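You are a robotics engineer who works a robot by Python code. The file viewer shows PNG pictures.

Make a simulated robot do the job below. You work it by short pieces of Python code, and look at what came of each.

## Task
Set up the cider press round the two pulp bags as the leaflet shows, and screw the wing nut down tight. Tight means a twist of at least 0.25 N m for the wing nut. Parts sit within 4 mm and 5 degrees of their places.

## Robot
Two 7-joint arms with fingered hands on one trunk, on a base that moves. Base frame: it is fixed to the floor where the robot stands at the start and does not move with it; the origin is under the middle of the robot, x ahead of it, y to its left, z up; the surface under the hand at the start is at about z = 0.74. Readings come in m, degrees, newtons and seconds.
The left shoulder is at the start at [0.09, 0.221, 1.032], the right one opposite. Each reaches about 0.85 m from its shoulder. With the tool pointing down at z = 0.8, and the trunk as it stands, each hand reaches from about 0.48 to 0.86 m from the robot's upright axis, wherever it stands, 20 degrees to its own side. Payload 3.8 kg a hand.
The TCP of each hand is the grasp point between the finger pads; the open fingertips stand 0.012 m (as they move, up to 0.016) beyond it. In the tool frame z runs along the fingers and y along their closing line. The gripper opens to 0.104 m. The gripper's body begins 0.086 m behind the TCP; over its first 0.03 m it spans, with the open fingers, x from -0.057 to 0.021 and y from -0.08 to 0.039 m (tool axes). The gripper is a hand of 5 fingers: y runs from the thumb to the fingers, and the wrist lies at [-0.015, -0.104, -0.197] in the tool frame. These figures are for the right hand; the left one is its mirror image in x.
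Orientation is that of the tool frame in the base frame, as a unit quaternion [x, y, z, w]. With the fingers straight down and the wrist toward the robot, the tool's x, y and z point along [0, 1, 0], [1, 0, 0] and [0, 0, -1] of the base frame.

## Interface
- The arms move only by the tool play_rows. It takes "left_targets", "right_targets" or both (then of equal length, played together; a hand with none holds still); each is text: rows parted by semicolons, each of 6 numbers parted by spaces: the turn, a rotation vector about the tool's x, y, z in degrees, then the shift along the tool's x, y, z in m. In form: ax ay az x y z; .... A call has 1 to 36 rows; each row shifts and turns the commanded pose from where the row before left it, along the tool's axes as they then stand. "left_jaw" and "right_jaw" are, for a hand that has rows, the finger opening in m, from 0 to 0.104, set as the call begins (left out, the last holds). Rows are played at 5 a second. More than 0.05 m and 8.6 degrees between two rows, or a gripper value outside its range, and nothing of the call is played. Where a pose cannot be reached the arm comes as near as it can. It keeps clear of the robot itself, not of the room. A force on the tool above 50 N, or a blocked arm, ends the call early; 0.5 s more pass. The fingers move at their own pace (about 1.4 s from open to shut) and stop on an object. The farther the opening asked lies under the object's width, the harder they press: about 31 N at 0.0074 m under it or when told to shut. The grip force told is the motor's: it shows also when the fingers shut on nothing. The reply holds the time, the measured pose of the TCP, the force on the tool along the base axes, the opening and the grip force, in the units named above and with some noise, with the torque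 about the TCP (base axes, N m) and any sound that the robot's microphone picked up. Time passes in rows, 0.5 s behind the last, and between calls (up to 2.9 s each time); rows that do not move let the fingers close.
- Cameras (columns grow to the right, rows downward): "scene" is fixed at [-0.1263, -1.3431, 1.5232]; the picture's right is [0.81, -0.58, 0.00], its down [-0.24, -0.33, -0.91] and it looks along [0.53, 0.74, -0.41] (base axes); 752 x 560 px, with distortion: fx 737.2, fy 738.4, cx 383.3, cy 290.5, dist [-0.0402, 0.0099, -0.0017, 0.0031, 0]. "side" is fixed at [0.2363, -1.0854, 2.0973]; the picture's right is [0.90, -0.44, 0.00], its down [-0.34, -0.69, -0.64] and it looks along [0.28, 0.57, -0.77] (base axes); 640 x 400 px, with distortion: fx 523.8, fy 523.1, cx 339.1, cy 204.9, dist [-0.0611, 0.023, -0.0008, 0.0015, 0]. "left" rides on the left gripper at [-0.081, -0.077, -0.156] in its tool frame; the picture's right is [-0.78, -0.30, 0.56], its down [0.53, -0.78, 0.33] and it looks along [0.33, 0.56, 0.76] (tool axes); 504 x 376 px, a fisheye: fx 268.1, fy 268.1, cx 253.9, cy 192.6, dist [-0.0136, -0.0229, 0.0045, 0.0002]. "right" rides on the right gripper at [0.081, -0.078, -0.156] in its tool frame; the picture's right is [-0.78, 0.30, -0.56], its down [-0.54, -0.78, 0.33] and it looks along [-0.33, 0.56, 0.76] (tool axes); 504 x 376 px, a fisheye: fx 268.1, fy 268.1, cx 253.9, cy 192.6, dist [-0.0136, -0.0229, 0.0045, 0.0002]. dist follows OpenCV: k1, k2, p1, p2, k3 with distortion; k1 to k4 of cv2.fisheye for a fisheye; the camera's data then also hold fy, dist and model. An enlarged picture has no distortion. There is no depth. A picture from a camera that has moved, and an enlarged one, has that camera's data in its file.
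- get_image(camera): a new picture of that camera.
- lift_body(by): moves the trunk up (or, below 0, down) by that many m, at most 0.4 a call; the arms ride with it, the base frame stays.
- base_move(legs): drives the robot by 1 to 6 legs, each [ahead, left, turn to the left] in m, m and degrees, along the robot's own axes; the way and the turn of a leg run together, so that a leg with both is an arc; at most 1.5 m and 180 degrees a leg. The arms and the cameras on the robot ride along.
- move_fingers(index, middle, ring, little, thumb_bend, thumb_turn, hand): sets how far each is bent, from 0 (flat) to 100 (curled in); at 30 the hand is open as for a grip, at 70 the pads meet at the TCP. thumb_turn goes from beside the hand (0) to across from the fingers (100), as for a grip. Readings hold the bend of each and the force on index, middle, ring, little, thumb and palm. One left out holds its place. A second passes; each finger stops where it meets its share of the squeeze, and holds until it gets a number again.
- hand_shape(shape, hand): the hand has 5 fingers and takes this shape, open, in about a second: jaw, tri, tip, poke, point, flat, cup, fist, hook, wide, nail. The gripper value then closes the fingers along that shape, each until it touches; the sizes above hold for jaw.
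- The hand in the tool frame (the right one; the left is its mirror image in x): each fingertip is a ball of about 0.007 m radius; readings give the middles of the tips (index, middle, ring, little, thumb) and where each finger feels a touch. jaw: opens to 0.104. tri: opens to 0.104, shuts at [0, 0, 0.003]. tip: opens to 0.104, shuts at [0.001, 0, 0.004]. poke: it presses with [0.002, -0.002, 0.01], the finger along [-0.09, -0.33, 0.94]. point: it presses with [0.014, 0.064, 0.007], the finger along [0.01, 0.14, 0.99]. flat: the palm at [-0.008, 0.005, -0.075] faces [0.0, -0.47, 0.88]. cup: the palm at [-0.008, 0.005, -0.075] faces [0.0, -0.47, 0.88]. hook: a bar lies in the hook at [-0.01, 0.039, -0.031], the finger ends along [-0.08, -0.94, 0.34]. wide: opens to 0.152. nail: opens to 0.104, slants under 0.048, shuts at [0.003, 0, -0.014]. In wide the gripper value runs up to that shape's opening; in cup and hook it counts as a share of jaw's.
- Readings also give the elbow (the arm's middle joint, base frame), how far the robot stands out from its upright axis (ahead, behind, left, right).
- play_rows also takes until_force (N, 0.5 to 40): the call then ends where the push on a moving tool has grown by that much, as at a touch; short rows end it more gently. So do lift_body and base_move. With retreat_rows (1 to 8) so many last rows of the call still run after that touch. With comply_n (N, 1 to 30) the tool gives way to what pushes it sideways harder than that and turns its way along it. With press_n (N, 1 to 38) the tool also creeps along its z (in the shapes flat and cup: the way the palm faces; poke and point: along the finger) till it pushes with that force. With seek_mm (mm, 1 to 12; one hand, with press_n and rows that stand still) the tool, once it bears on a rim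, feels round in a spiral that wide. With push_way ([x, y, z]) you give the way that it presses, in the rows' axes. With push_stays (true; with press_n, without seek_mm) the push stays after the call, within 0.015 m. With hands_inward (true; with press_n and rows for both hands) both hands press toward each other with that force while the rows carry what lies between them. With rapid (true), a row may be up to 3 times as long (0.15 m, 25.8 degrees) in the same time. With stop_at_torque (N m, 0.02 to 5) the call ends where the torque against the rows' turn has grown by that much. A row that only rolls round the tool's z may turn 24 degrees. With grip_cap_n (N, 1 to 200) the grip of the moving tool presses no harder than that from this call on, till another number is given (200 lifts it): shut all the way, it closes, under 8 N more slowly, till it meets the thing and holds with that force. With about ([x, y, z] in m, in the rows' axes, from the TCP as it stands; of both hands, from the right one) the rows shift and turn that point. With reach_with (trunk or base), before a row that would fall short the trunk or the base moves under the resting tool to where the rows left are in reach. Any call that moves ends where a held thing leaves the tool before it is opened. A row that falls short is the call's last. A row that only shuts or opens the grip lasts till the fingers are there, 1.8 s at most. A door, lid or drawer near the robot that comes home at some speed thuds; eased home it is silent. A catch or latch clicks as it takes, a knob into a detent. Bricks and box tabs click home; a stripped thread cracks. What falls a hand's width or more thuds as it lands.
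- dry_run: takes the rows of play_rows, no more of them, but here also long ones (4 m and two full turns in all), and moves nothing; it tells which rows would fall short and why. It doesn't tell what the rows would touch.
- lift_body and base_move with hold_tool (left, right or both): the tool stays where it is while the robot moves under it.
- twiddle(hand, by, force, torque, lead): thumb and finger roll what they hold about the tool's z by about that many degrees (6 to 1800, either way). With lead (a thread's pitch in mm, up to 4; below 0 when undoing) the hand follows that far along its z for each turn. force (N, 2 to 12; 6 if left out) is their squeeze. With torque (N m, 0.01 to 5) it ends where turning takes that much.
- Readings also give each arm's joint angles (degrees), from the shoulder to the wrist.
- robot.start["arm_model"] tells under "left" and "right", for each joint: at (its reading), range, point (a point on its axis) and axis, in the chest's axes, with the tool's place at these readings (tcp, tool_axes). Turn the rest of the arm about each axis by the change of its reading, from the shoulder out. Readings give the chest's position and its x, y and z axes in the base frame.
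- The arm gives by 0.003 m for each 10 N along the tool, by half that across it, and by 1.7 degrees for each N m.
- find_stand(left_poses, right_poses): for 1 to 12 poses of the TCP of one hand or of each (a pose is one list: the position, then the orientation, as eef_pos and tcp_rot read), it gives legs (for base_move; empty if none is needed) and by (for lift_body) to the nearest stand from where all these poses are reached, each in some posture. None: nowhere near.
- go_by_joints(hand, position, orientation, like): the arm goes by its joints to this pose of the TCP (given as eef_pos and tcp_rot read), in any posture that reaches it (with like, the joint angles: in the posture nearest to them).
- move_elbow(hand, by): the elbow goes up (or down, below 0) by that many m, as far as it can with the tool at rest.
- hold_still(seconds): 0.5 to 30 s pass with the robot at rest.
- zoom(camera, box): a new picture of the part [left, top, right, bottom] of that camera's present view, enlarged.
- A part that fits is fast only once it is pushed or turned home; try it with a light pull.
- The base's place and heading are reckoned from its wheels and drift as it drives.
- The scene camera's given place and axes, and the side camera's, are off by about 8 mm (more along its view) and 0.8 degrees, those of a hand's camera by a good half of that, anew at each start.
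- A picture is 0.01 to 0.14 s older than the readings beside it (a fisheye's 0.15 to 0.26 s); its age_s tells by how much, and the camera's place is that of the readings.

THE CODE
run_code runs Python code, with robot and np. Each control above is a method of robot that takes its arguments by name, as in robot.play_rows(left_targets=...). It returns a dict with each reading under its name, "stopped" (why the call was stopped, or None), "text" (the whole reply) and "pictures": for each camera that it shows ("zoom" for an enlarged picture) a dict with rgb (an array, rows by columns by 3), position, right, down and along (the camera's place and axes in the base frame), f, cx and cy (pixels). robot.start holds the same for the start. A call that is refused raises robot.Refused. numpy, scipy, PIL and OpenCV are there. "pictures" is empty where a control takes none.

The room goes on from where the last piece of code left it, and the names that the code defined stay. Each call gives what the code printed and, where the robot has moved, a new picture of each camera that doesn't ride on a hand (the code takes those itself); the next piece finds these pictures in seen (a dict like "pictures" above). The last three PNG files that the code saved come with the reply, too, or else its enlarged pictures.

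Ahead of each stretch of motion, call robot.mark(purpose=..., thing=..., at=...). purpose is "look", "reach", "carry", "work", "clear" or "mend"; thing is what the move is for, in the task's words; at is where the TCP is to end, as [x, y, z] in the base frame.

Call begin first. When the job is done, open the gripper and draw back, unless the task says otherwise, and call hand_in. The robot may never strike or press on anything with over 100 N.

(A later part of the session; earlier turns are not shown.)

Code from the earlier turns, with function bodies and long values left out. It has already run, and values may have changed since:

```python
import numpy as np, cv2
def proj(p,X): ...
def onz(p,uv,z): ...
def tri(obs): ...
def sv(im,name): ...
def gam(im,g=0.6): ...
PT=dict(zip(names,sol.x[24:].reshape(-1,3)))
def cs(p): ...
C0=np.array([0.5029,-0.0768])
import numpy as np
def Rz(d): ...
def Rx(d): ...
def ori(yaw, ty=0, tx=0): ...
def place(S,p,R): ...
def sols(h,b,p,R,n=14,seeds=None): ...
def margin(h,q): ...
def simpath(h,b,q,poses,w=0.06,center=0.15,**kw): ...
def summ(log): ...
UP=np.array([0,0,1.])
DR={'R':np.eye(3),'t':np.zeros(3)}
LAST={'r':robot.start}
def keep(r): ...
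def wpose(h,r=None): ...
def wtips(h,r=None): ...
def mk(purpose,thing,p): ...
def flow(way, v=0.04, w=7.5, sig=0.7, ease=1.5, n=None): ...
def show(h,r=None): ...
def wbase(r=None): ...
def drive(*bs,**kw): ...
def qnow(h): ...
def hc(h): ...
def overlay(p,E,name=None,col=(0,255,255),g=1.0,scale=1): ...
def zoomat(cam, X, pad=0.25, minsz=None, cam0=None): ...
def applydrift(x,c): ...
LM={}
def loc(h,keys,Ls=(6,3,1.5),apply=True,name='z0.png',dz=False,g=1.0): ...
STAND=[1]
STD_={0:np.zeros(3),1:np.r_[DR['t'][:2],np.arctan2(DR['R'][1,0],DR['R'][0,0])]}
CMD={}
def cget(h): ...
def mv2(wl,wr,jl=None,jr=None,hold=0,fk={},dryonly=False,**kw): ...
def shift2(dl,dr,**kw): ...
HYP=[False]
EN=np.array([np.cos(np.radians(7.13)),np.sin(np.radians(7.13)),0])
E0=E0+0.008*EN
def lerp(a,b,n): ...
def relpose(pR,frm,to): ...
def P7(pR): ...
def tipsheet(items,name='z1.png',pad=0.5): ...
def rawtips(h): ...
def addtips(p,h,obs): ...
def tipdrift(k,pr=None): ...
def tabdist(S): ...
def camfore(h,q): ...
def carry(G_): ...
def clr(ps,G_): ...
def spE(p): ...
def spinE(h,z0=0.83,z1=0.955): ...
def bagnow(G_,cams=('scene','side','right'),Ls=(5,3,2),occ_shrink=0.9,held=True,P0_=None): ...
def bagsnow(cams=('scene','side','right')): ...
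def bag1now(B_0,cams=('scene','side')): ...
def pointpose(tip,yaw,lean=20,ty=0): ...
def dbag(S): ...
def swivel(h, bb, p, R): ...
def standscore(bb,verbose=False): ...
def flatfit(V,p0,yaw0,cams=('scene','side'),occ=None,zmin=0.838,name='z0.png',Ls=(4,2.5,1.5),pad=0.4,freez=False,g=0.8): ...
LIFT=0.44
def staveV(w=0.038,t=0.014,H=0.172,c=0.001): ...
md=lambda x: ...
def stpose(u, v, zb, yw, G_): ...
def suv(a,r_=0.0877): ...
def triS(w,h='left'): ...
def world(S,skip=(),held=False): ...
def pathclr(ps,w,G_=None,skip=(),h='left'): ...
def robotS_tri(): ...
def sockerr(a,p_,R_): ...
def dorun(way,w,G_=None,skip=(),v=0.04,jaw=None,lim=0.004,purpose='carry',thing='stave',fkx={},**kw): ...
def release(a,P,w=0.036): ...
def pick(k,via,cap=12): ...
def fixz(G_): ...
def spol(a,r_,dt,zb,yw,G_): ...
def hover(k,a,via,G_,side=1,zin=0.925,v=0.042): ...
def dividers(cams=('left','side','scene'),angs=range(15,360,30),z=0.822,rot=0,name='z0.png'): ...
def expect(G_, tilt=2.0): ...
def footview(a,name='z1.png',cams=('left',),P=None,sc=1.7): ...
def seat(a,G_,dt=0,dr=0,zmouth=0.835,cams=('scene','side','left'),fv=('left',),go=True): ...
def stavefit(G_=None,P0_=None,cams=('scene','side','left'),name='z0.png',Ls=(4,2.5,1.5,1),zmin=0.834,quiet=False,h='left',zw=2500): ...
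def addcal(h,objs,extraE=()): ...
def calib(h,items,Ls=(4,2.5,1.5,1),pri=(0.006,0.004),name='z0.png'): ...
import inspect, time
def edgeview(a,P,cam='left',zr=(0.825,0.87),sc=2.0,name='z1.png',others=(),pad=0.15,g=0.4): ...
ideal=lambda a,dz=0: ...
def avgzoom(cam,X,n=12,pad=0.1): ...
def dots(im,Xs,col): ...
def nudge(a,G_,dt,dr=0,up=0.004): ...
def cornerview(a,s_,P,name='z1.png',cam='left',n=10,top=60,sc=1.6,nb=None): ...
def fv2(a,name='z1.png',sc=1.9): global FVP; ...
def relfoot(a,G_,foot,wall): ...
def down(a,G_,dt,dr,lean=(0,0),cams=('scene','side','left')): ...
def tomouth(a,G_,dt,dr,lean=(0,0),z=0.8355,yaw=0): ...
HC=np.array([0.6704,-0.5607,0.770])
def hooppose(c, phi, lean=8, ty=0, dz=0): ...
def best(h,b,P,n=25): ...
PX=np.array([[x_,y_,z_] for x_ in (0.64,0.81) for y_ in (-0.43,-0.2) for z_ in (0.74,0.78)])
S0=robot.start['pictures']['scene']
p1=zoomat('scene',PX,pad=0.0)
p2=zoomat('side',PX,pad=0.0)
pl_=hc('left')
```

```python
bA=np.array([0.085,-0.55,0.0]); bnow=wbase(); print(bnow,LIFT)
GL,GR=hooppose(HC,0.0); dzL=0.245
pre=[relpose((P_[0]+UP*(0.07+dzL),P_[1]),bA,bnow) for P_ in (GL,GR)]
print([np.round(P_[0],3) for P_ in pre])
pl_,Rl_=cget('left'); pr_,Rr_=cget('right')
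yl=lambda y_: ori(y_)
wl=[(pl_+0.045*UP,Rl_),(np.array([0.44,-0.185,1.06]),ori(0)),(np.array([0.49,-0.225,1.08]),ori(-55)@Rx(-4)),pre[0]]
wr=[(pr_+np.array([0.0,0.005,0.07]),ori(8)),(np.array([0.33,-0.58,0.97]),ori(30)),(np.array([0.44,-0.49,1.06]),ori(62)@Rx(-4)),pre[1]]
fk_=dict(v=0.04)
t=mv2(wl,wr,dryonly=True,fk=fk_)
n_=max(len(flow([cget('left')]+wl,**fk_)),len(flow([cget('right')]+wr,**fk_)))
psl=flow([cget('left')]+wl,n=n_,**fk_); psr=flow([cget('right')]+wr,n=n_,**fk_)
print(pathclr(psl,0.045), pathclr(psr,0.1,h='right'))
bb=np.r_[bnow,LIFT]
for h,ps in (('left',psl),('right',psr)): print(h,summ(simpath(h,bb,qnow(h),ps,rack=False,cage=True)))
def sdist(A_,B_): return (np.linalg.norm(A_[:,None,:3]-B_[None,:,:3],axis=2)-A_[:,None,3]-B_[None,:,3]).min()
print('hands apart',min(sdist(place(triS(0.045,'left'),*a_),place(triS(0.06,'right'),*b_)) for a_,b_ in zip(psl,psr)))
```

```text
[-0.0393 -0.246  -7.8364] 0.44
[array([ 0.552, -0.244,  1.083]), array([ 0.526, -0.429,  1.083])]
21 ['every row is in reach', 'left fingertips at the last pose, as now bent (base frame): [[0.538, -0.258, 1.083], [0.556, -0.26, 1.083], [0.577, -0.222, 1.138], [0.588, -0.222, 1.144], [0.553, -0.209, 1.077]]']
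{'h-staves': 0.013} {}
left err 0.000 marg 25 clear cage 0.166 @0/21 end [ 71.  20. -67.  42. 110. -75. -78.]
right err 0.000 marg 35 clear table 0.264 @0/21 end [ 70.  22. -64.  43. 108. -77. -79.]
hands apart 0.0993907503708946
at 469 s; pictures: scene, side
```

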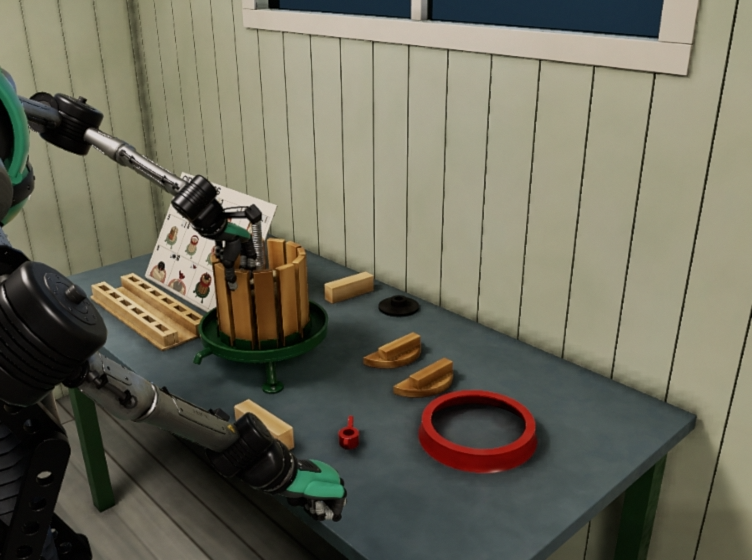

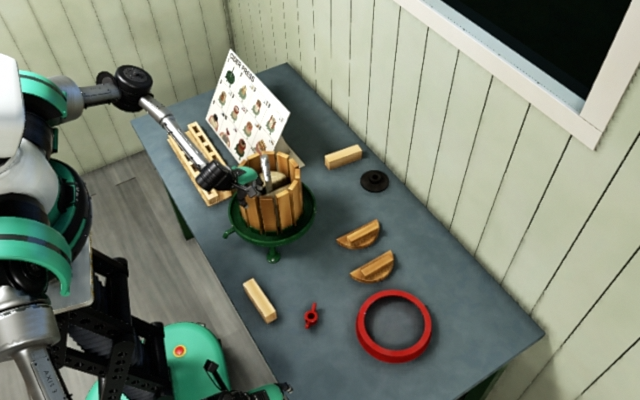

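```python
mk('reach','hoop',GL[0])
keep(robot.hand_shape(shape='tri',hand='right'))
r=mv2(wl,wr,jl=0.045,jr=0.045,fk=fk_)
if not r['stopped']:
    r=drive(tuple(bA)); CMD['left']=CMD['right']=None
    print(r['stopped'],wbase())
```

```text
left t=474.4 stop: None p [ 0.5518 -0.2444  1.0829] yaw -98.0 z [-0.018 -0.14  -0.99 ] F [-0.9, -0.4, 0.7] M [0.02, 0.0, -0.03] w 0.0444 g 0.0 [0.0, 0.0, 0.0, 0.0, 0.1, 0.0] q [74.0, 20.4, -74.3, 41.8, 117.0, -72.7, -79.3] 
   >> left joints allow a turn about the tool's z of: [10.0, -180.0]
   >> right joints allow a turn about the tool's z of: [190.0, -10.0]
   >> stops so far: 2
right t=474.4 stop: None p [ 0.524  -0.4286  1.0842] yaw 82.4 z [ 0.023  0.137 -0.99 ] F [0.3, 0.4, -0.7] M [0.02, -0.02, -0.02] w 0.0444 g 0.0 [0.0, 0.0, 0.1, 0.0, 0.1, 0.0] q [73.4, 24.3, -73.9, 44.6, 117.3, -73.3, -80.0] 
   >> left joints allow a turn about the tool's z of: [10.0, -180.0]
   >> right joints allow a turn about the tool's z of: [190.0, -10.0]
   >> stops so far: 2
[[0.145, -0.295, 7.84]] None [ 0.0862 -0.561   0.3636]
None [ 0.0862 -0.561   0.3636]
at 477 s; pictures: scene, side
```

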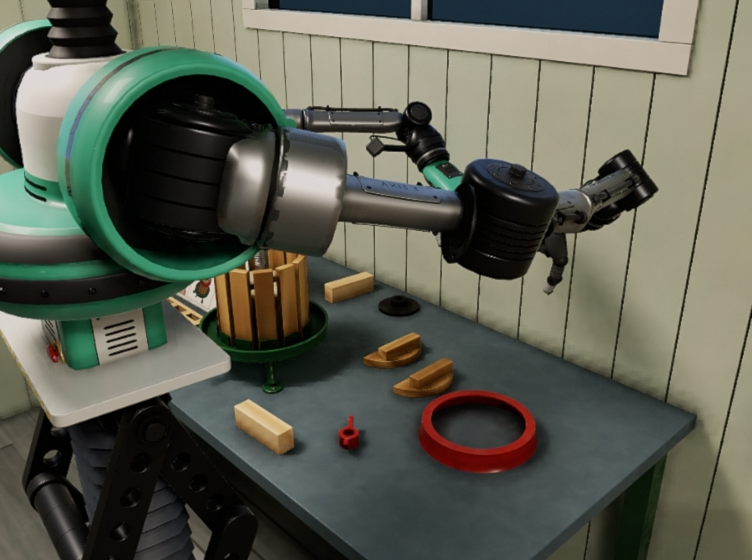

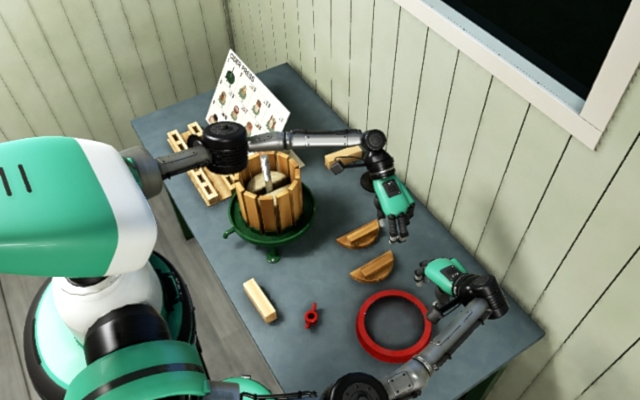

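```python
def onplane(p,uv,P0,n):
    X1=onz(p,np.array(uv,float),0.5); X1=np.ravel(X1); o=np.array(p['position']); d=X1-o; return o+d*((P0-o)@n)/(d@n)
pc=cs(S0)
for hw in (0.10,0.13,0.16):
    print(hw,'start',np.round(onplane(pc,(132.5,458),np.array([0,-hw,0]),np.array([0,1.,0])),3),'now',np.round(onplane(pc,(256,520),np.array([0,-0.561-hw,0]),np.array([0,1.,0]))-[0.0862,0,0],3),'plate corner',np.round(onplane(pc,(229,362),np.array([0,-0.561-hw,0]),np.array([0,1.,0]))-[0.0862,0,0],3))
print('edge',(E0-np.r_[wbase()[:2],0])@EN, LAST['r']['left_elbow'],LAST['r']['right_elbow'])
HYP[0]=True
for L_ in (0.3,0.2):
    bb=np.r_[wbase(),L_]
    for h,P_ in (('left',GL),('right',GR)):
        lg=simpath(h,bb,qnow(h),lerp((P_[0]+UP*(0.07+L_-0.2),P_[1]),(P_[0]+UP*(L_-0.2),P_[1]),6),rack=False,cage=True); print(L_,h,summ(lg),np.round(lg[-1][5],3))
HYP[0]=False
```

```text
0.1 start [ 0.178 -0.1    0.63 ] now [ 0.093 -0.661  0.875] plate corner [ 0.08  -0.661  1.113]
0.13 start [ 0.171 -0.13   0.652] now [ 0.08  -0.691  0.903] plate corner [ 0.067 -0.691  1.131]
0.16 start [ 0.163 -0.16   0.673] now [ 0.066 -0.721  0.932] plate corner [ 0.055 -0.721  1.149]
edge 0.23161631214517664 [0.3709, -0.2546, 1.2989] [0.3786, -0.8635, 1.299]
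0.3 left err 0.000 marg 41 clear cage 0.092 @5/6 end [ 67.  21. -66.  43. 109. -70. -83.] [ 0.372 -0.258  1.113]
0.3 right err 0.000 marg 43 clear table 0.257 @5/6 end [ 67.  23. -66.  45. 109. -70. -82.] [ 0.373 -0.868  1.112]
0.2 left err 0.000 marg 48 clear cage 0.009 @2/6 end [ 71.  31. -67.  62. 108. -67. -74.] [ 0.384 -0.211  0.994]
0.2 right err 0.000 marg 48 clear table 0.158 @5/6 end [ 71.  32. -67.  64. 108. -66. -74.] [ 0.386 -0.913  0.994]
at 477 s; pictures: none, as the robot has not moved
```

```python
HYP[0]=True
for L_ in (0.22,0.24,0.255,0.27):
  for ty in (0,-8):
    bb=np.r_[wbase(),L_]; G2=hooppose(HC,0.0,ty=ty)
    for h,P_ in zip(('left','right'),G2):
        lg=simpath(h,bb,qnow(h),lerp((P_[0]+UP*(L_-0.2+0.06),P_[1]),P_,6),rack=False,cage=True); print(L_,ty,h,summ(lg),np.round(lg[-1][5],3),np.round(P_[1][:,2],2))
HYP[0]=False
```

```text
0.22 0 left err 0.000 marg 48 clear cage 0.021 @3/6 end [ 69.  28. -67.  56. 108. -67. -78.] [ 0.381 -0.226  1.01 ] [ 0.   -0.14 -0.99]
0.22 0 right err 0.000 marg 49 clear table 0.157 @5/6 end [ 69.  29. -67.  58. 108. -66. -78.] [ 0.383 -0.899  1.01 ] [ 0.    0.14 -0.99]
0.22 -8 left err 0.000 marg 40 clear cage 0.040 @2/6 end [ 72.  21. -66.  42. 110. -75. -79.] [ 0.399 -0.261  1.018] [-0.14 -0.14 -0.98]
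0.22 -8 right err 0.000 marg 40 clear table 0.153 @5/6 end [ 72.  22. -66.  44. 110. -75. -78.] [ 0.4   -0.865  1.016] [-0.14  0.14 -0.98]
0.24 0 left err 0.000 marg 47 clear cage 0.034 @3/6 end [ 67.  24. -67.  49. 108. -67. -83.] [ 0.379 -0.244  1.027] [ 0.   -0.14 -0.99]
0.24 0 right err 0.000 marg 48 clear table 0.157 @5/6 end [ 67.  25. -67.  50. 108. -66. -82.] [ 0.38  -0.881  1.027] [ 0.    0.14 -0.99]
0.24 -8 left err 0.000 marg 28 clear cage 0.056 @2/6 end [ 71.  15. -66.  30. 110. -76. -86.] [ 0.399 -0.29   1.04 ] [-0.14 -0.14 -0.98]
0.24 -8 right err 0.000 marg 31 clear table 0.153 @5/6 end [ 70.  17. -66.  33. 110. -76. -84.] [ 0.399 -0.839  1.037] [-0.14  0.14 -0.98]
0.255 0 left err 0.000 marg 40 clear cage 0.046 @3/6 end [ 66.  21. -66.  42. 109. -67. -87.] [ 0.378 -0.261  1.041] [ 0.   -0.14 -0.99]
0.255 0 right err 0.000 marg 42 clear table 0.157 @5/6 end [ 65.  22. -66.  44. 109. -67. -86.] [ 0.379 -0.865  1.04 ] [ 0.    0.14 -0.99]
0.255 -8 left err 0.002 marg 9 clear cage 0.070 @2/6 end [ 73.   5. -65.  11. 110. -78. -95.] [ 0.403 -0.338  1.068] [-0.14 -0.14 -0.98]
0.255 -8 right err 0.000 marg 14 clear table 0.154 @5/6 end [ 72.   8. -65.  16. 110. -78. -93.] [ 0.403 -0.796  1.062] [-0.14  0.14 -0.98]
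0.27 0 left err 0.000 marg 31 clear cage 0.059 @3/6 end [ 65.  16. -66.  33. 109. -68. -92.] [ 0.379 -0.284  1.057] [ 0.   -0.14 -0.99]
0.27 0 right err 0.000 marg 33 clear table 0.157 @5/6 end [ 65.  18. -66.  35. 109. -67. -91.] [ 0.38  -0.843  1.056] [ 0.    0.14 -0.99]
0.27 -8 left err 0.014 marg 9 clear cage 0.088 @1/6 end [ 68.  10. -65.  21. 109. -75. -92.] [ 0.389 -0.314  1.068] [-0.14 -0.14 -0.98]
0.27 -8 right err 0.010 marg 9 clear table 0.157 @5/6 end [ 69.   9. -65.  18. 110. -76. -93.] [ 0.394 -0.801  1.071] [-0.14  0.14 -0.98]
at 477 s; pictures: none, as the robot has not moved
```

```python
r=keep(robot.lift_body(by=-0.18)); LIFT=0.262; CMD['left']=CMD['right']=None
print(r['stopped'],r['chest position'],r['left_elbow']); show('left'); show('right')
STD_[7]=STD_[6].copy(); STAND[0]=7
print(STD_[6],DR)
x1=loc('left',['hoop','P2','P1','nut'],Ls=(25,12,6,3,1.5),apply=False,name='z0.png')
x2=loc('right',['hoop','P2','P1','nut'],Ls=(25,12,6,3,1.5),apply=False,name='z1.png')
TS=tipsheet([('scene','left',[0,1,4]),('scene','right',[0,1,4]),('side','left',[0,1,4]),('side','right',[0,1,4])],name='z2.png')
```

```text
None [0.0914, -0.5533, 1.1915] [0.3731, -0.2537, 1.0434]
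left t=480.2 stop: None p [ 0.676  -0.4748  0.905 ] yaw -89.9 z [ 0.002 -0.139 -0.99 ] F [0.4, 0.3, 0.1] M [-0.01, -0.01, 0.0] w 0.0444 g 0.2 [0.1, 0.0, 0.0, 0.0, 0.0, 0.1] q [61.0, 18.0, -35.4, 58.2, 81.6, -85.6, -69.4] 
   >> stops so far: 2
right t=480.2 stop: None p [ 0.6729 -0.6596  0.9034] yaw 90.3 z [ 0.002  0.144 -0.99 ] F [-0.4, -1.2, -0.2] M [0.01, 0.0, -0.03] w 0.0444 g 0.0 [0.0, 0.0, 0.1, 0.1, 0.0, 0.1] q [60.1, 21.1, -34.8, 59.5, 83.4, -86.7, -70.6] 
   >> stops so far: 2
[ 0.0046 -0.003  -0.0129] {'R': array([[ 0.9999,  0.0129,  0.0009],
       [-0.0129,  0.9999, -0.0004],
       [-0.0009,  0.0004,  1.    ]]), 't': array([ 0.0038, -0.0026, -0.0005])}
drift mm [-3.48  6.38] deg -0.067 [] (125, 0.5573730238612403, 0.624)
drift mm [-0.4   2.91] deg -0.532 [] (188, 0.3002069599220657, 0.7819148936170213)
scene left (561, 752, 3) [[413.0, 314.0], [465.0, 295.0], [284.0, 243.0]] px/mm 3.9657550890026005
scene right (561, 752, 3) [[271.0, 234.0], [322.0, 208.0], [478.0, 353.0]] px/mm 4.26763759132521
side left (397, 640, 3) [[329.0, 260.0], [369.0, 244.0], [272.0, 141.0]] px/mm 2.6560481832222633
side right (397, 640, 3) [[269.0, 139.0], [309.0, 120.0], [371.0, 274.0]] px/mm 2.7784264051555216
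at 480 s; pictures: scene, side, z0.png, z1.png
```

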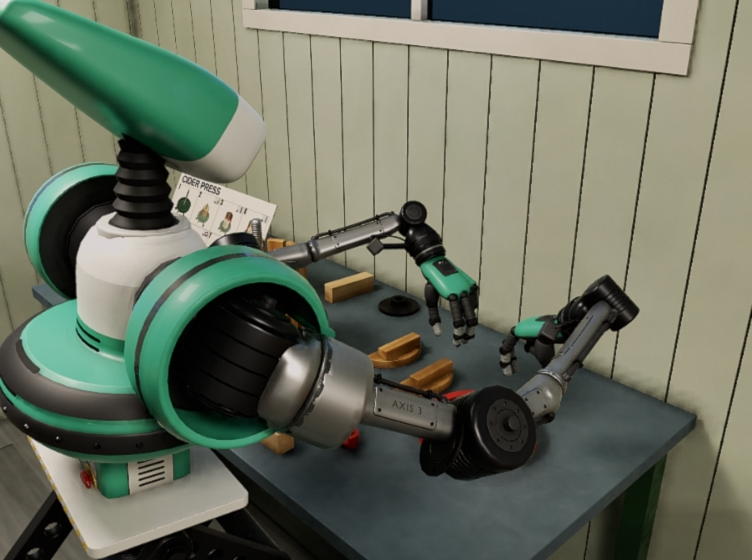

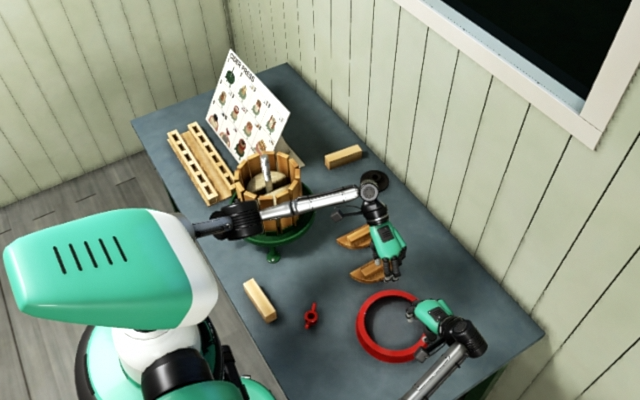

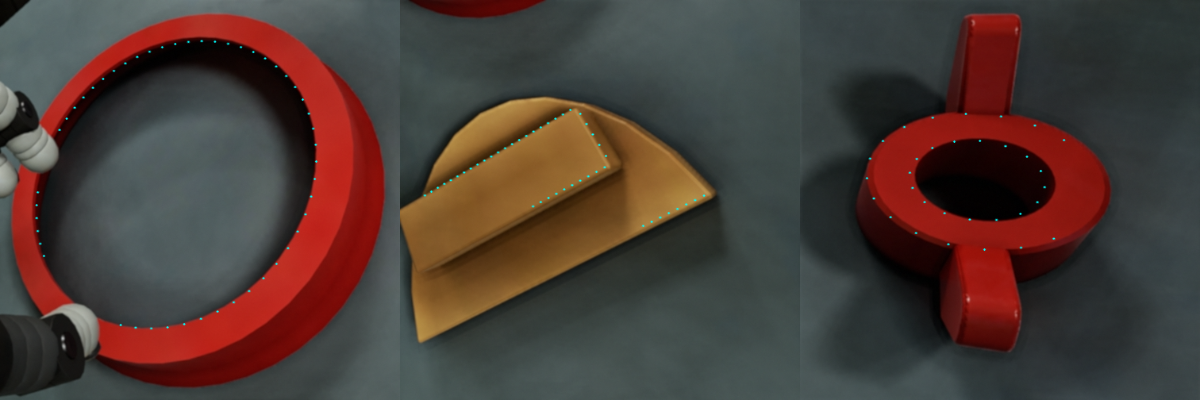

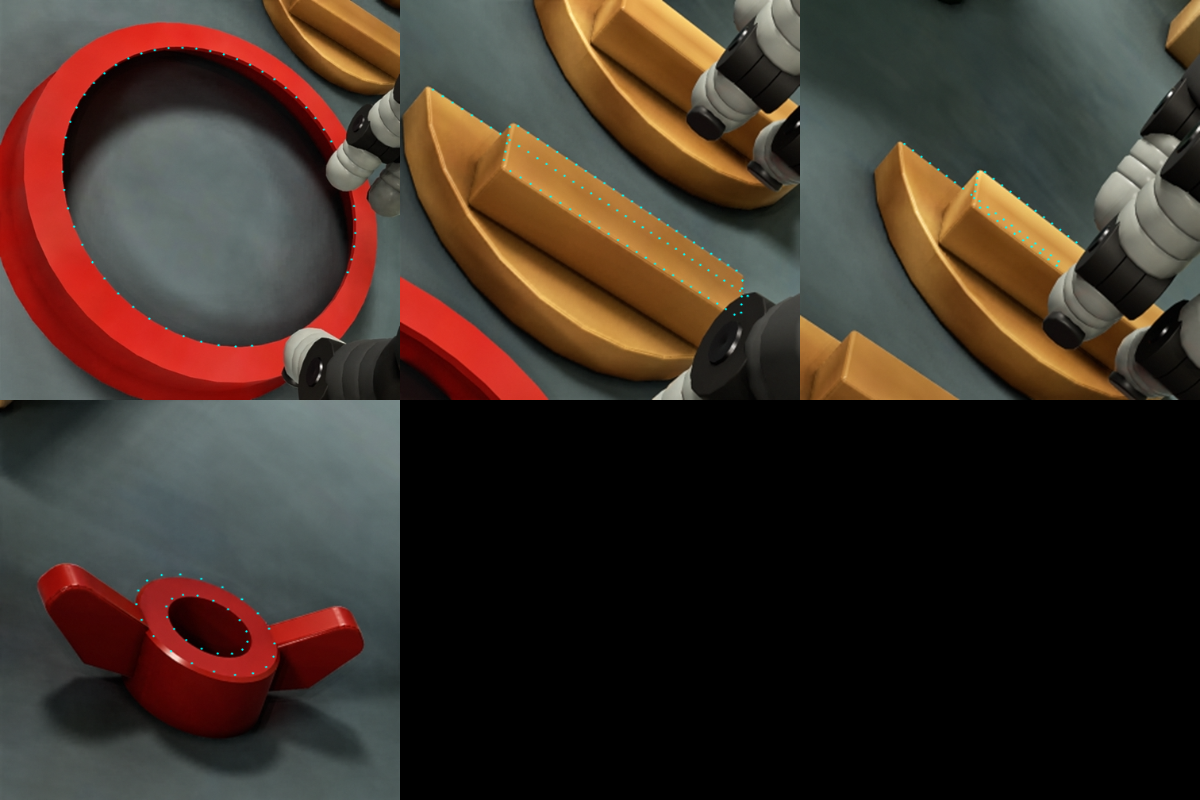

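```python
dv=STD_[7].copy()
# mean of both hand-camera estimates, taken at the hoop
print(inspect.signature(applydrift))
applydrift(np.array([-0.002,0.0046,np.radians(-0.3)]),np.r_[HC[:2],0.9])
TSa=tipsheet([('scene','left',[0,1,4]),('scene','right',[0,1,4])],name='z1.png')
TSb=tipsheet([('side','left',[0,1,4]),('side','right',[0,1,4])],name='z2.png')
```

```text
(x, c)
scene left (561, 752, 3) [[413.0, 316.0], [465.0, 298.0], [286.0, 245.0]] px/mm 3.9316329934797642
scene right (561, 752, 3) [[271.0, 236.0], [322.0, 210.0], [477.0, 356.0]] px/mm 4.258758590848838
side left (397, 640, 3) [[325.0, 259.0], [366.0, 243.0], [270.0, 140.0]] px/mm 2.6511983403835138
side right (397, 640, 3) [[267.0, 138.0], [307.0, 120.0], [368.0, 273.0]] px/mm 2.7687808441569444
at 480 s; pictures: z1.png, z2.png
```

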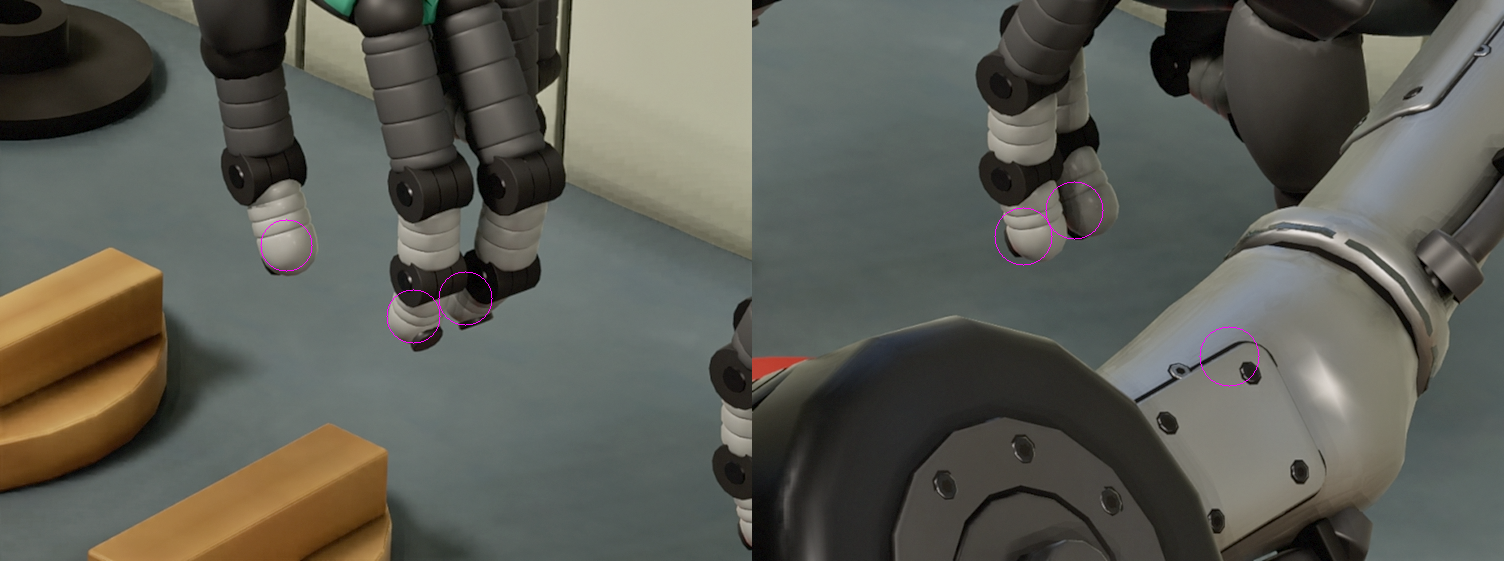

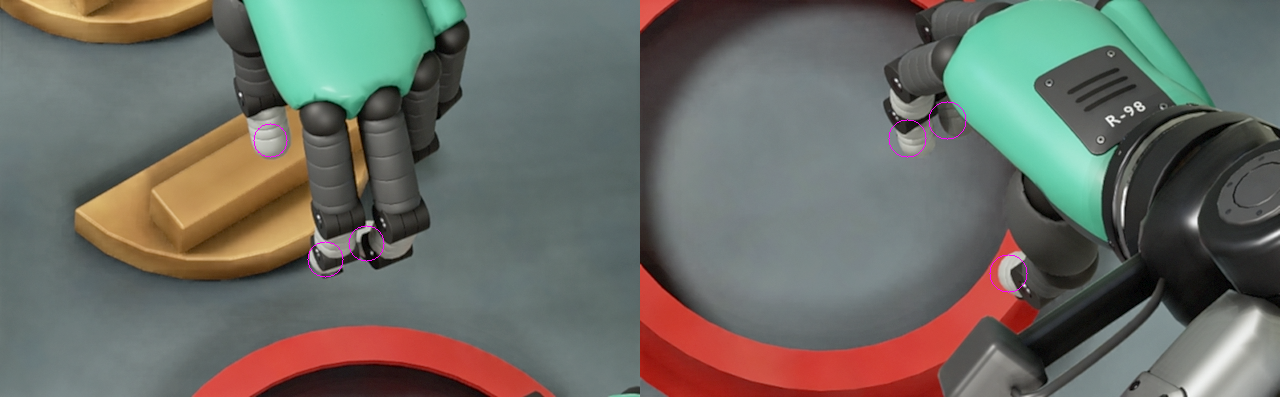

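```python
GL,GR=hooppose(HC,0.0); GR=(GR[0]+[-0.0022,0.001,0],GR[1])
mk('reach','hoop',GL[0])
wl=[(GL[0]+0.04*UP,GL[1]),GL+(0.02,)]; wr=[(GR[0]+0.04*UP,GR[1]),GR+(0.02,)]
t=mv2(wl,wr,dryonly=True,fk=dict(v=0.035))
if 'every row' in t: r=mv2(wl,wr,fk=dict(v=0.035))
print(np.round((wpose('left')[0]-GL[0])*1e3,1),np.round((wpose('right')[0]-GR[0])*1e3,1),LAST['r']['left_elbow'])
def handview(h,X,sc=1.5,g=0.6,pad=0.3):
    p=zoomat(h,X,pad=pad); return p,cv2.resize(np.ascontiguousarray(gam(p['rgb'],g)),None,fx=sc,fy=sc,interpolation=cv2.INTER_CUBIC)
ims=[]
for h in ('left','right'):
    p,im=handview(h,wtips(h)[[0,1,4]],pad=0.4)
    for u in proj(p,LM['hoop'][:,:3]): cv2.circle(im,(int(u[0]*1.5),int(u[1]*1.5)),2,(0,255,255),-1)
    ims.append(im)
sv(np.hstack(ims),'z0.png')
TSa=tipsheet([('scene','left',[0,1,4]),('side','left',[0,1,4]),],name='z1.png'); TSb=tipsheet([('scene','right',[0,1,4]),('side','right',[0,1,4])],name='z2.png')
for h in ('left','right'):
    T=wtips(h)[[0,1,4]]; print(h,np.round(np.c_[np.linalg.norm(T[:,:2]-HC[:2],axis=1),T[:,2]],4).tolist())
```

```text
7 ['every row is in reach', 'left fingertips at the last pose, as now bent (base frame): [[0.665, -0.49, 0.769], [0.683, -0.49, 0.769], [0.698, -0.445, 0.823], [0.709, -0.443, 0.829], [0.673, -0.431, 0.762]]']
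left t=482.2 stop: None p [ 0.6707 -0.4662  0.7675] yaw -90.2 z [-0.    -0.139 -0.99 ] F [0.7, -0.5, 0.0] M [0.01, 0.01, -0.03] w 0.0444 g 0.0 [0.1, 0.0, 0.0, 0.0, 0.1, 0.0] q [56.8, 11.3, -35.8, 37.4, 79.8, -76.0, -88.4] 
   >> left joints allow a turn about the tool's z of: [10.0, -190.0]
   >> right joints allow a turn about the tool's z of: [190.0, -10.0]
   >> stops so far: 2
right t=482.2 stop: None p [ 0.6693 -0.651   0.7691] yaw 90.0 z [ 0.002  0.142 -0.99 ] F [0.5, 0.3, 0.2] M [0.01, 0.0, 0.01] w 0.0444 g 0.1 [0.0, 0.0, 0.0, 0.1, 0.0, 0.0] q [56.1, 13.5, -35.7, 39.2, 80.9, -77.0, -88.6] 
   >> left joints allow a turn about the tool's z of: [10.0, -190.0]
   >> right joints allow a turn about the tool's z of: [190.0, -10.0]
   >> stops so far: 2
[0.3 1.1 0. ] [1.1 2.1 1.6] [0.3681, -0.2891, 1.0235]
scene left (561, 752, 3) [[412.0, 324.0], [462.0, 303.0], [292.0, 238.0]] px/mm 3.7759583074363916
side left (397, 640, 3) [[326.0, 256.0], [364.0, 240.0], [276.0, 140.0]] px/mm 2.4490571680666635
scene right (561, 752, 3) [[276.0, 230.0], [326.0, 202.0], [471.0, 356.0]] px/mm 4.036063645388136
side right (397, 640, 3) [[274.0, 143.0], [311.0, 125.0], [366.0, 270.0]] px/mm 2.5494285548895936
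left [[0.0648, 0.7678], [0.0644, 0.7676], [0.1245, 0.7601]]
right [[0.0608, 0.7681], [0.0611, 0.7696], [0.1188, 0.7615]]
at 482 s; pictures: scene, side, z0.png, z1.png, z2.png
```

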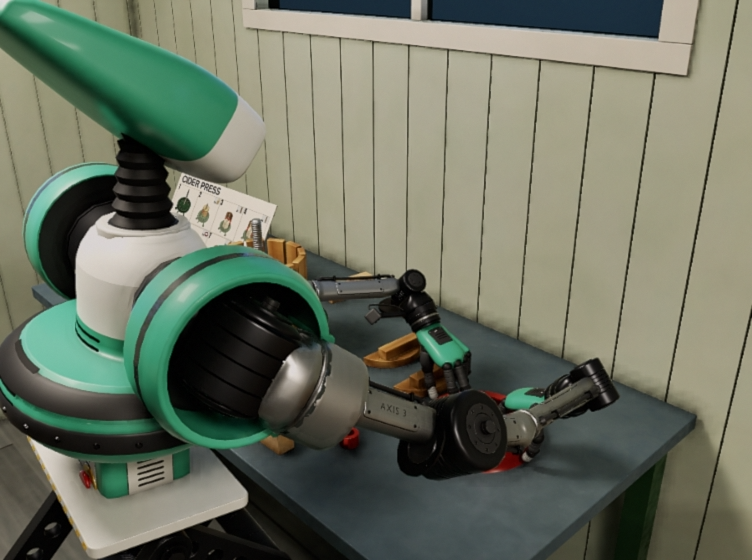

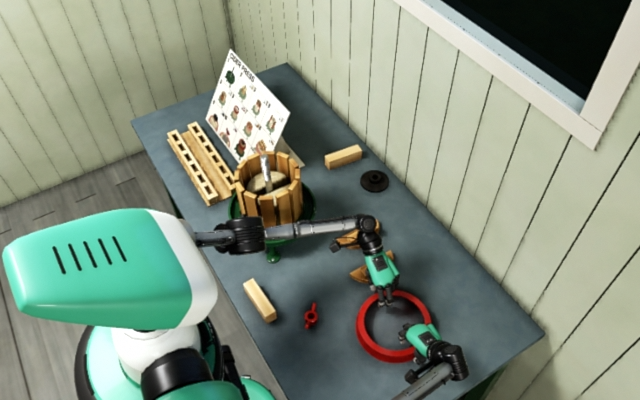

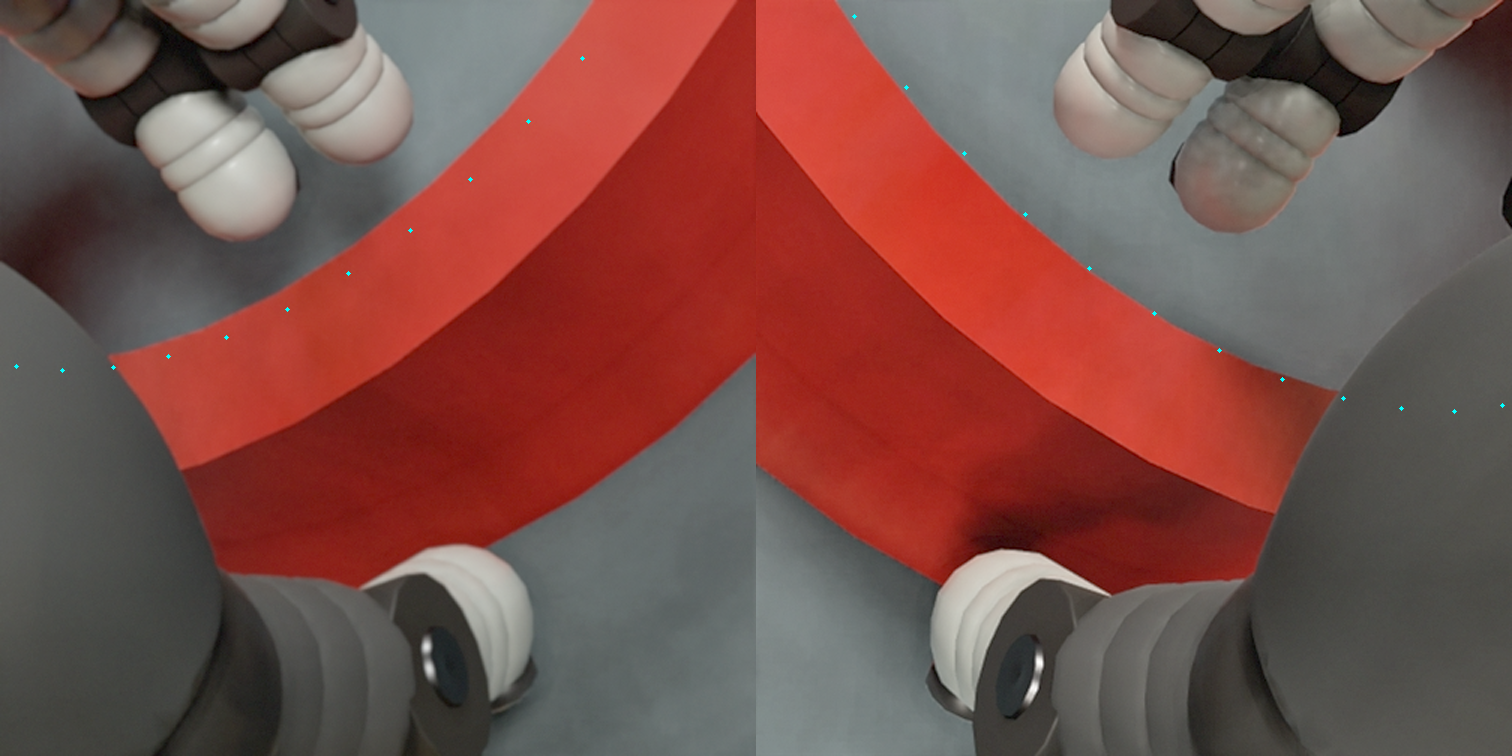

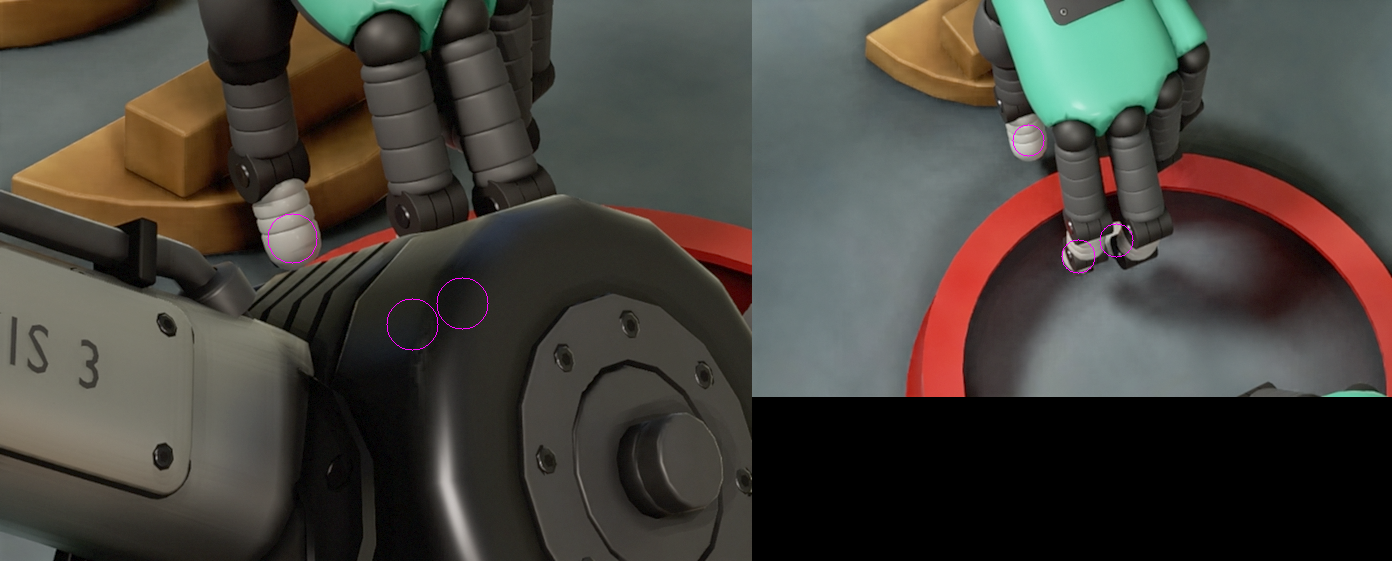

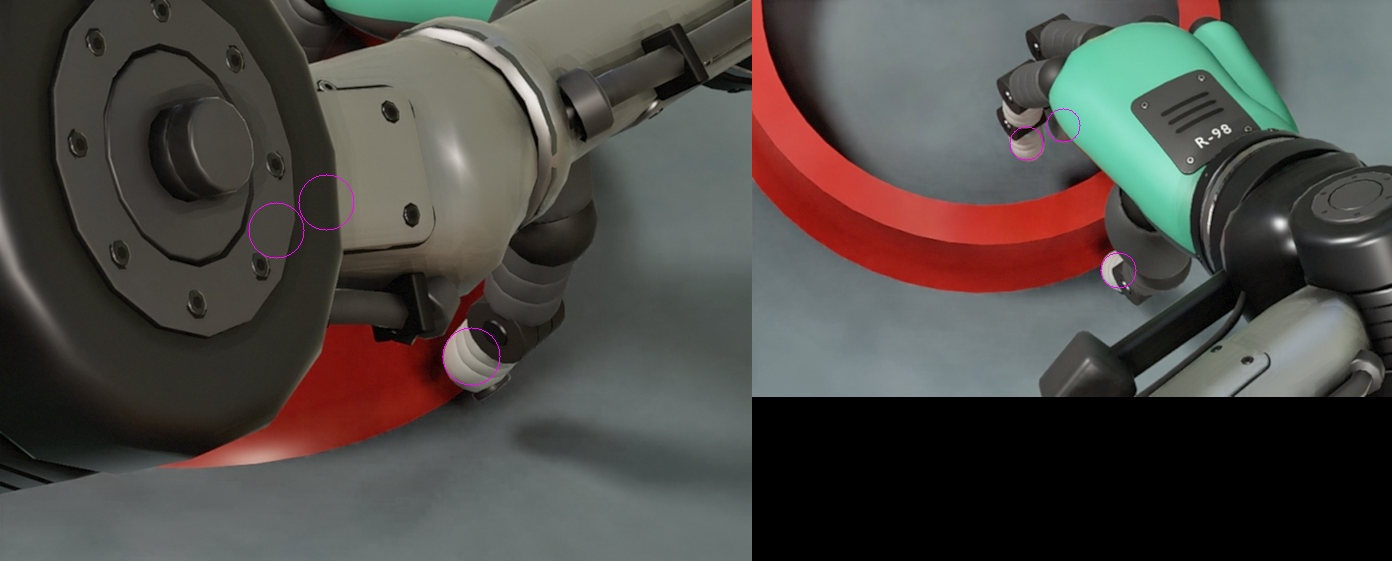

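```python
mk('reach','hoop',GL[0])
r=shift2(np.array([0,-0.002,-0.0007]),np.array([0,-0.002,-0.002]),jl=0.0,jr=0.0,hold=3,grip_cap_n=16)
for h in ('left','right'):
    T=wtips(h)[[0,1,4]]; print(h,np.round(np.c_[np.linalg.norm(T[:,:2]-HC[:2],axis=1),T[:,2]],4).tolist(),r[h+'_mean force'] if h+'_mean force' in r else None)
ims=[handview(h,wtips(h)[[0,1,4]],pad=0.9)[1] for h in ('left','right')]; sv(np.hstack(ims),'z0.png')
```

```text
left t=483.7 stop: None p [ 0.6704 -0.4695  0.7661] yaw -90.2 z [-0.    -0.139 -0.99 ] F [-0.5, -0.3, -0.6] M [0.01, 0.02, 0.04] w 0.0056 g 9.9 [1.6, 1.3, 0.0, 0.0, 2.6, 0.1] q [57.0, 10.9, -35.9, 37.1, 79.7, -75.9, -88.4] 
   >> left_mean force: [0.17, -0.03, -0.06]
   >> left_touch: [[-0.011, 0.0055, -0.0008], [0.01, 0.0074, 0.0], -, -, [-0.0001, -0.0098, 0.005]]
   >> right_mean force: [0.02, 0.12, -0.11]
   >> right_touch: [[0.0094, 0.0088, -0.0015], [-0.01, 0.0077, -0.0009], -, -, [-0.0004, -0.0089, 0.0053]]
   >> left joints allow a turn about the tool's z of: [10.0, -190.0]
   >> right joints allow a turn about the tool's z of: [190.0, -10.0]
   >> stops so far: 2
right t=483.7 stop: None p [ 0.6697 -0.6524  0.7668] yaw 90.0 z [ 0.     0.142 -0.99 ] F [-0.5, -0.5, 0.5] M [-0.03, -0.04, 0.01] w 0.0073 g 4.0 [1.1, 0.9, 0.0, 0.0, 2.1, 0.1] q [56.4, 13.4, -35.6, 38.0, 81.0, -77.0, -89.5] 
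   >> left_mean force: [0.17, -0.03, -0.06]
   >> left_touch: [[-0.011, 0.0055, -0.0008], [0.01, 0.0074, 0.0], -, -, [-0.0001, -0.0098, 0.005]]
   >> right_mean force: [0.02, 0.12, -0.11]
   >> right_touch: [[0.0094, 0.0088, -0.0015], [-0.01, 0.0077, -0.0009], -, -, [-0.0004, -0.0089, 0.0053]]
   >> left joints allow a turn about the tool's z of: [10.0, -190.0]
   >> right joints allow a turn about the tool's z of: [190.0, -10.0]
   >> stops so far: 2
left [[0.0813, 0.7622], [0.0801, 0.7631], [0.1072, 0.7603]] [0.17, -0.03, -0.06]
right [[0.0803, 0.7635], [0.0808, 0.7633], [0.1069, 0.7605]] [0.02, 0.12, -0.11]
at 484 s; pictures: scene, side, z0.png
```

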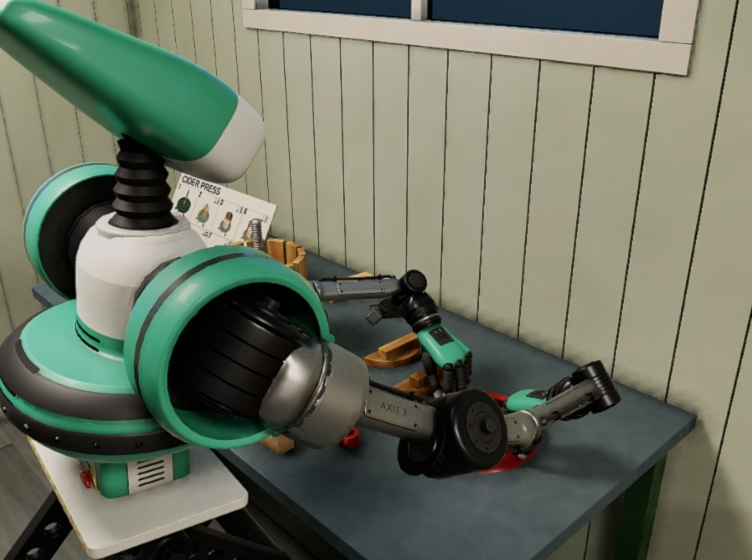

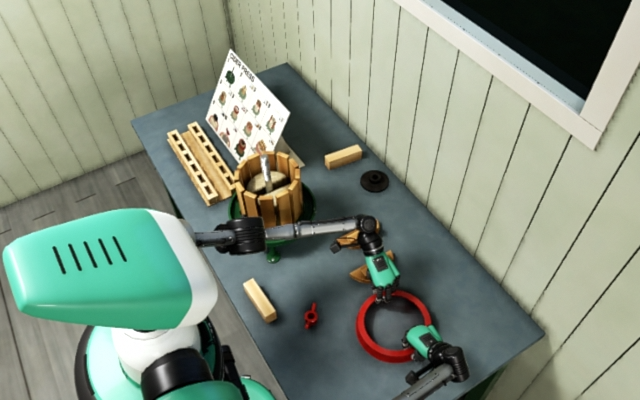

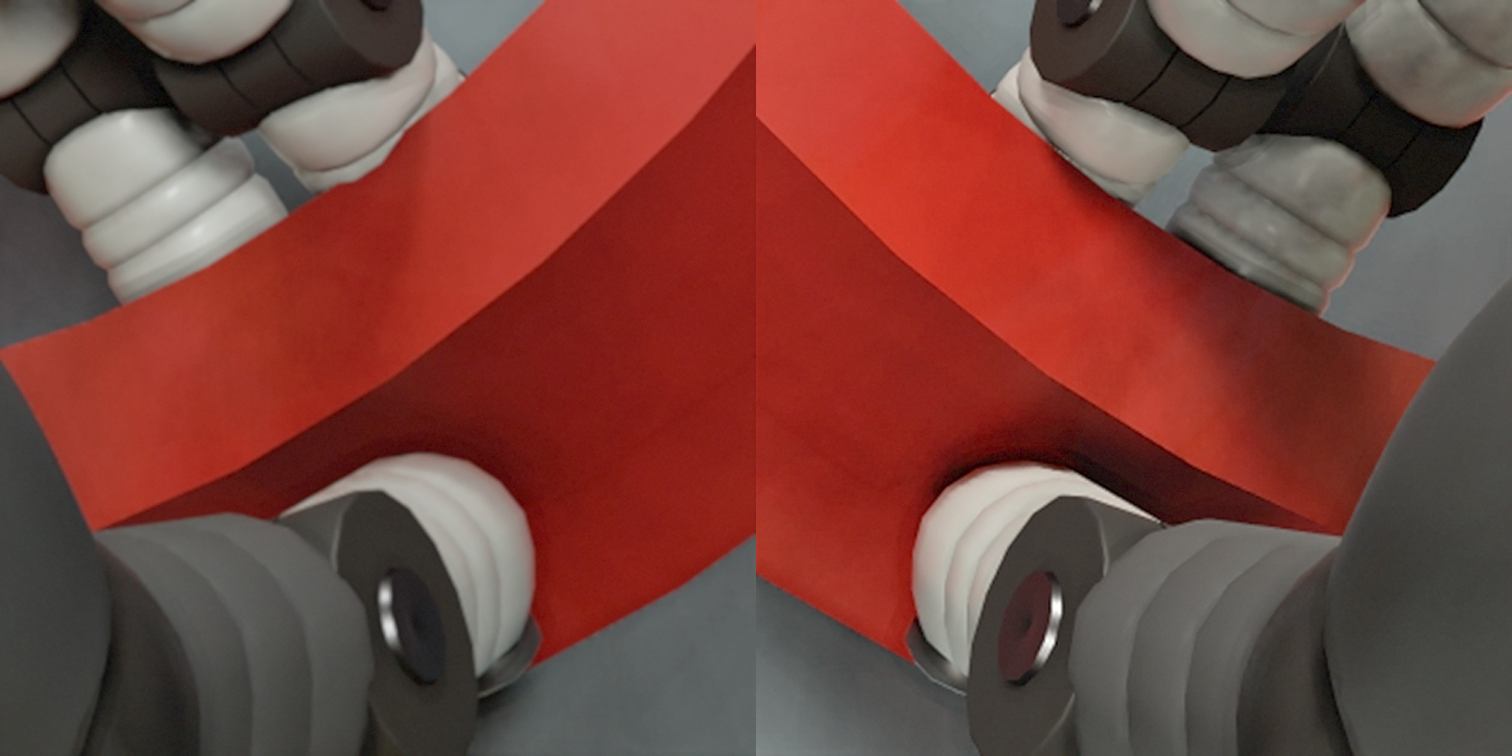

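```python
mk('carry','hoop',np.r_[C0,0.99]+Rz(6.7)@[0,0.093,0])
(pl_,Rl_),(pr_,Rr_)=cget('left'),cget('right')
r=mv2([(pl_+0.004*UP,Rl_,0.0015),(pl_+0.03*UP,Rl_,0.008)],[(pr_+0.004*UP,Rr_,0.0015),(pr_+0.03*UP,Rr_,0.008)],hold=2,fk=dict(v=0.008,sig=0.3))
for h in ('left','right'):
    T=wtips(h)[[0,1,4]]; print(h,np.round(np.c_[np.linalg.norm(T[:,:2]-HC[:2],axis=1),T[:,2]],4).tolist())
ims=[handview(h,wtips(h)[[0,1,4]],pad=0.9)[1] for h in ('left','right')]; sv(np.hstack(ims),'z0.png')
```

```text
left t=485.9 stop: None p [ 0.6694 -0.4688  0.7952] yaw -90.1 z [ 0.002 -0.133 -0.991] F [0.3, 3.1, -3.3] M [0.24, 0.03, 0.05] w 0.007 g 16.1 [9.9, 5.6, 0.0, 0.0, 17.0, 0.0] q [56.0, 13.7, -35.7, 45.7, 79.0, -78.2, -82.2] 
   >> left_mean force: [-0.33, 2.41, -2.5]
   >> left_touch: [[-0.0105, 0.008, -0.0021], [0.0093, 0.0095, -0.0023], -, -, [-0.002, -0.008, 0.0028]]
   >> right_mean force: [-0.1, -2.57, -3.22]
   >> right_touch: [[0.0091, 0.0089, -0.0037], [-0.0096, 0.0096, -0.0036], -, -, [0.0, -0.0081, 0.0029]]
   >> left joints allow a turn about the tool's z of: [10.0, -190.0]
   >> right joints allow a turn about the tool's z of: [200.0, -10.0]
   >> stops so far: 2
right t=485.9 stop: None p [ 0.6687 -0.6552  0.7938] yaw 90.0 z [-0.002  0.134 -0.991] F [0.1, -3.3, -2.9] M [-0.23, 0.02, -0.06] w 0.0064 g 16.4 [10.7, 4.6, 0.0, 0.0, 17.4, 0.0] q [55.4, 16.1, -35.2, 46.1, 80.4, -79.2, -83.7] 
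   >> left_mean force: [-0.33, 2.41, -2.5]
   >> left_touch: [[-0.0105, 0.008, -0.0021], [0.0093, 0.0095, -0.0023], -, -, [-0.002, -0.008, 0.0028]]
   >> right_mean force: [-0.1, -2.57, -3.22]
   >> right_touch: [[0.0091, 0.0089, -0.0037], [-0.0096, 0.0096, -0.0036], -, -, [0.0, -0.0081, 0.0029]]
   >> left joints allow a turn about the tool's z of: [10.0, -190.0]
   >> right joints allow a turn about the tool's z of: [200.0, -10.0]
   >> stops so far: 2
left [[0.0834, 0.7914], [0.0824, 0.7934], [0.1043, 0.7907]]
right [[0.0844, 0.7899], [0.0879, 0.7914], [0.1066, 0.79]]
at 486 s; pictures: scene, side, z0.png
```

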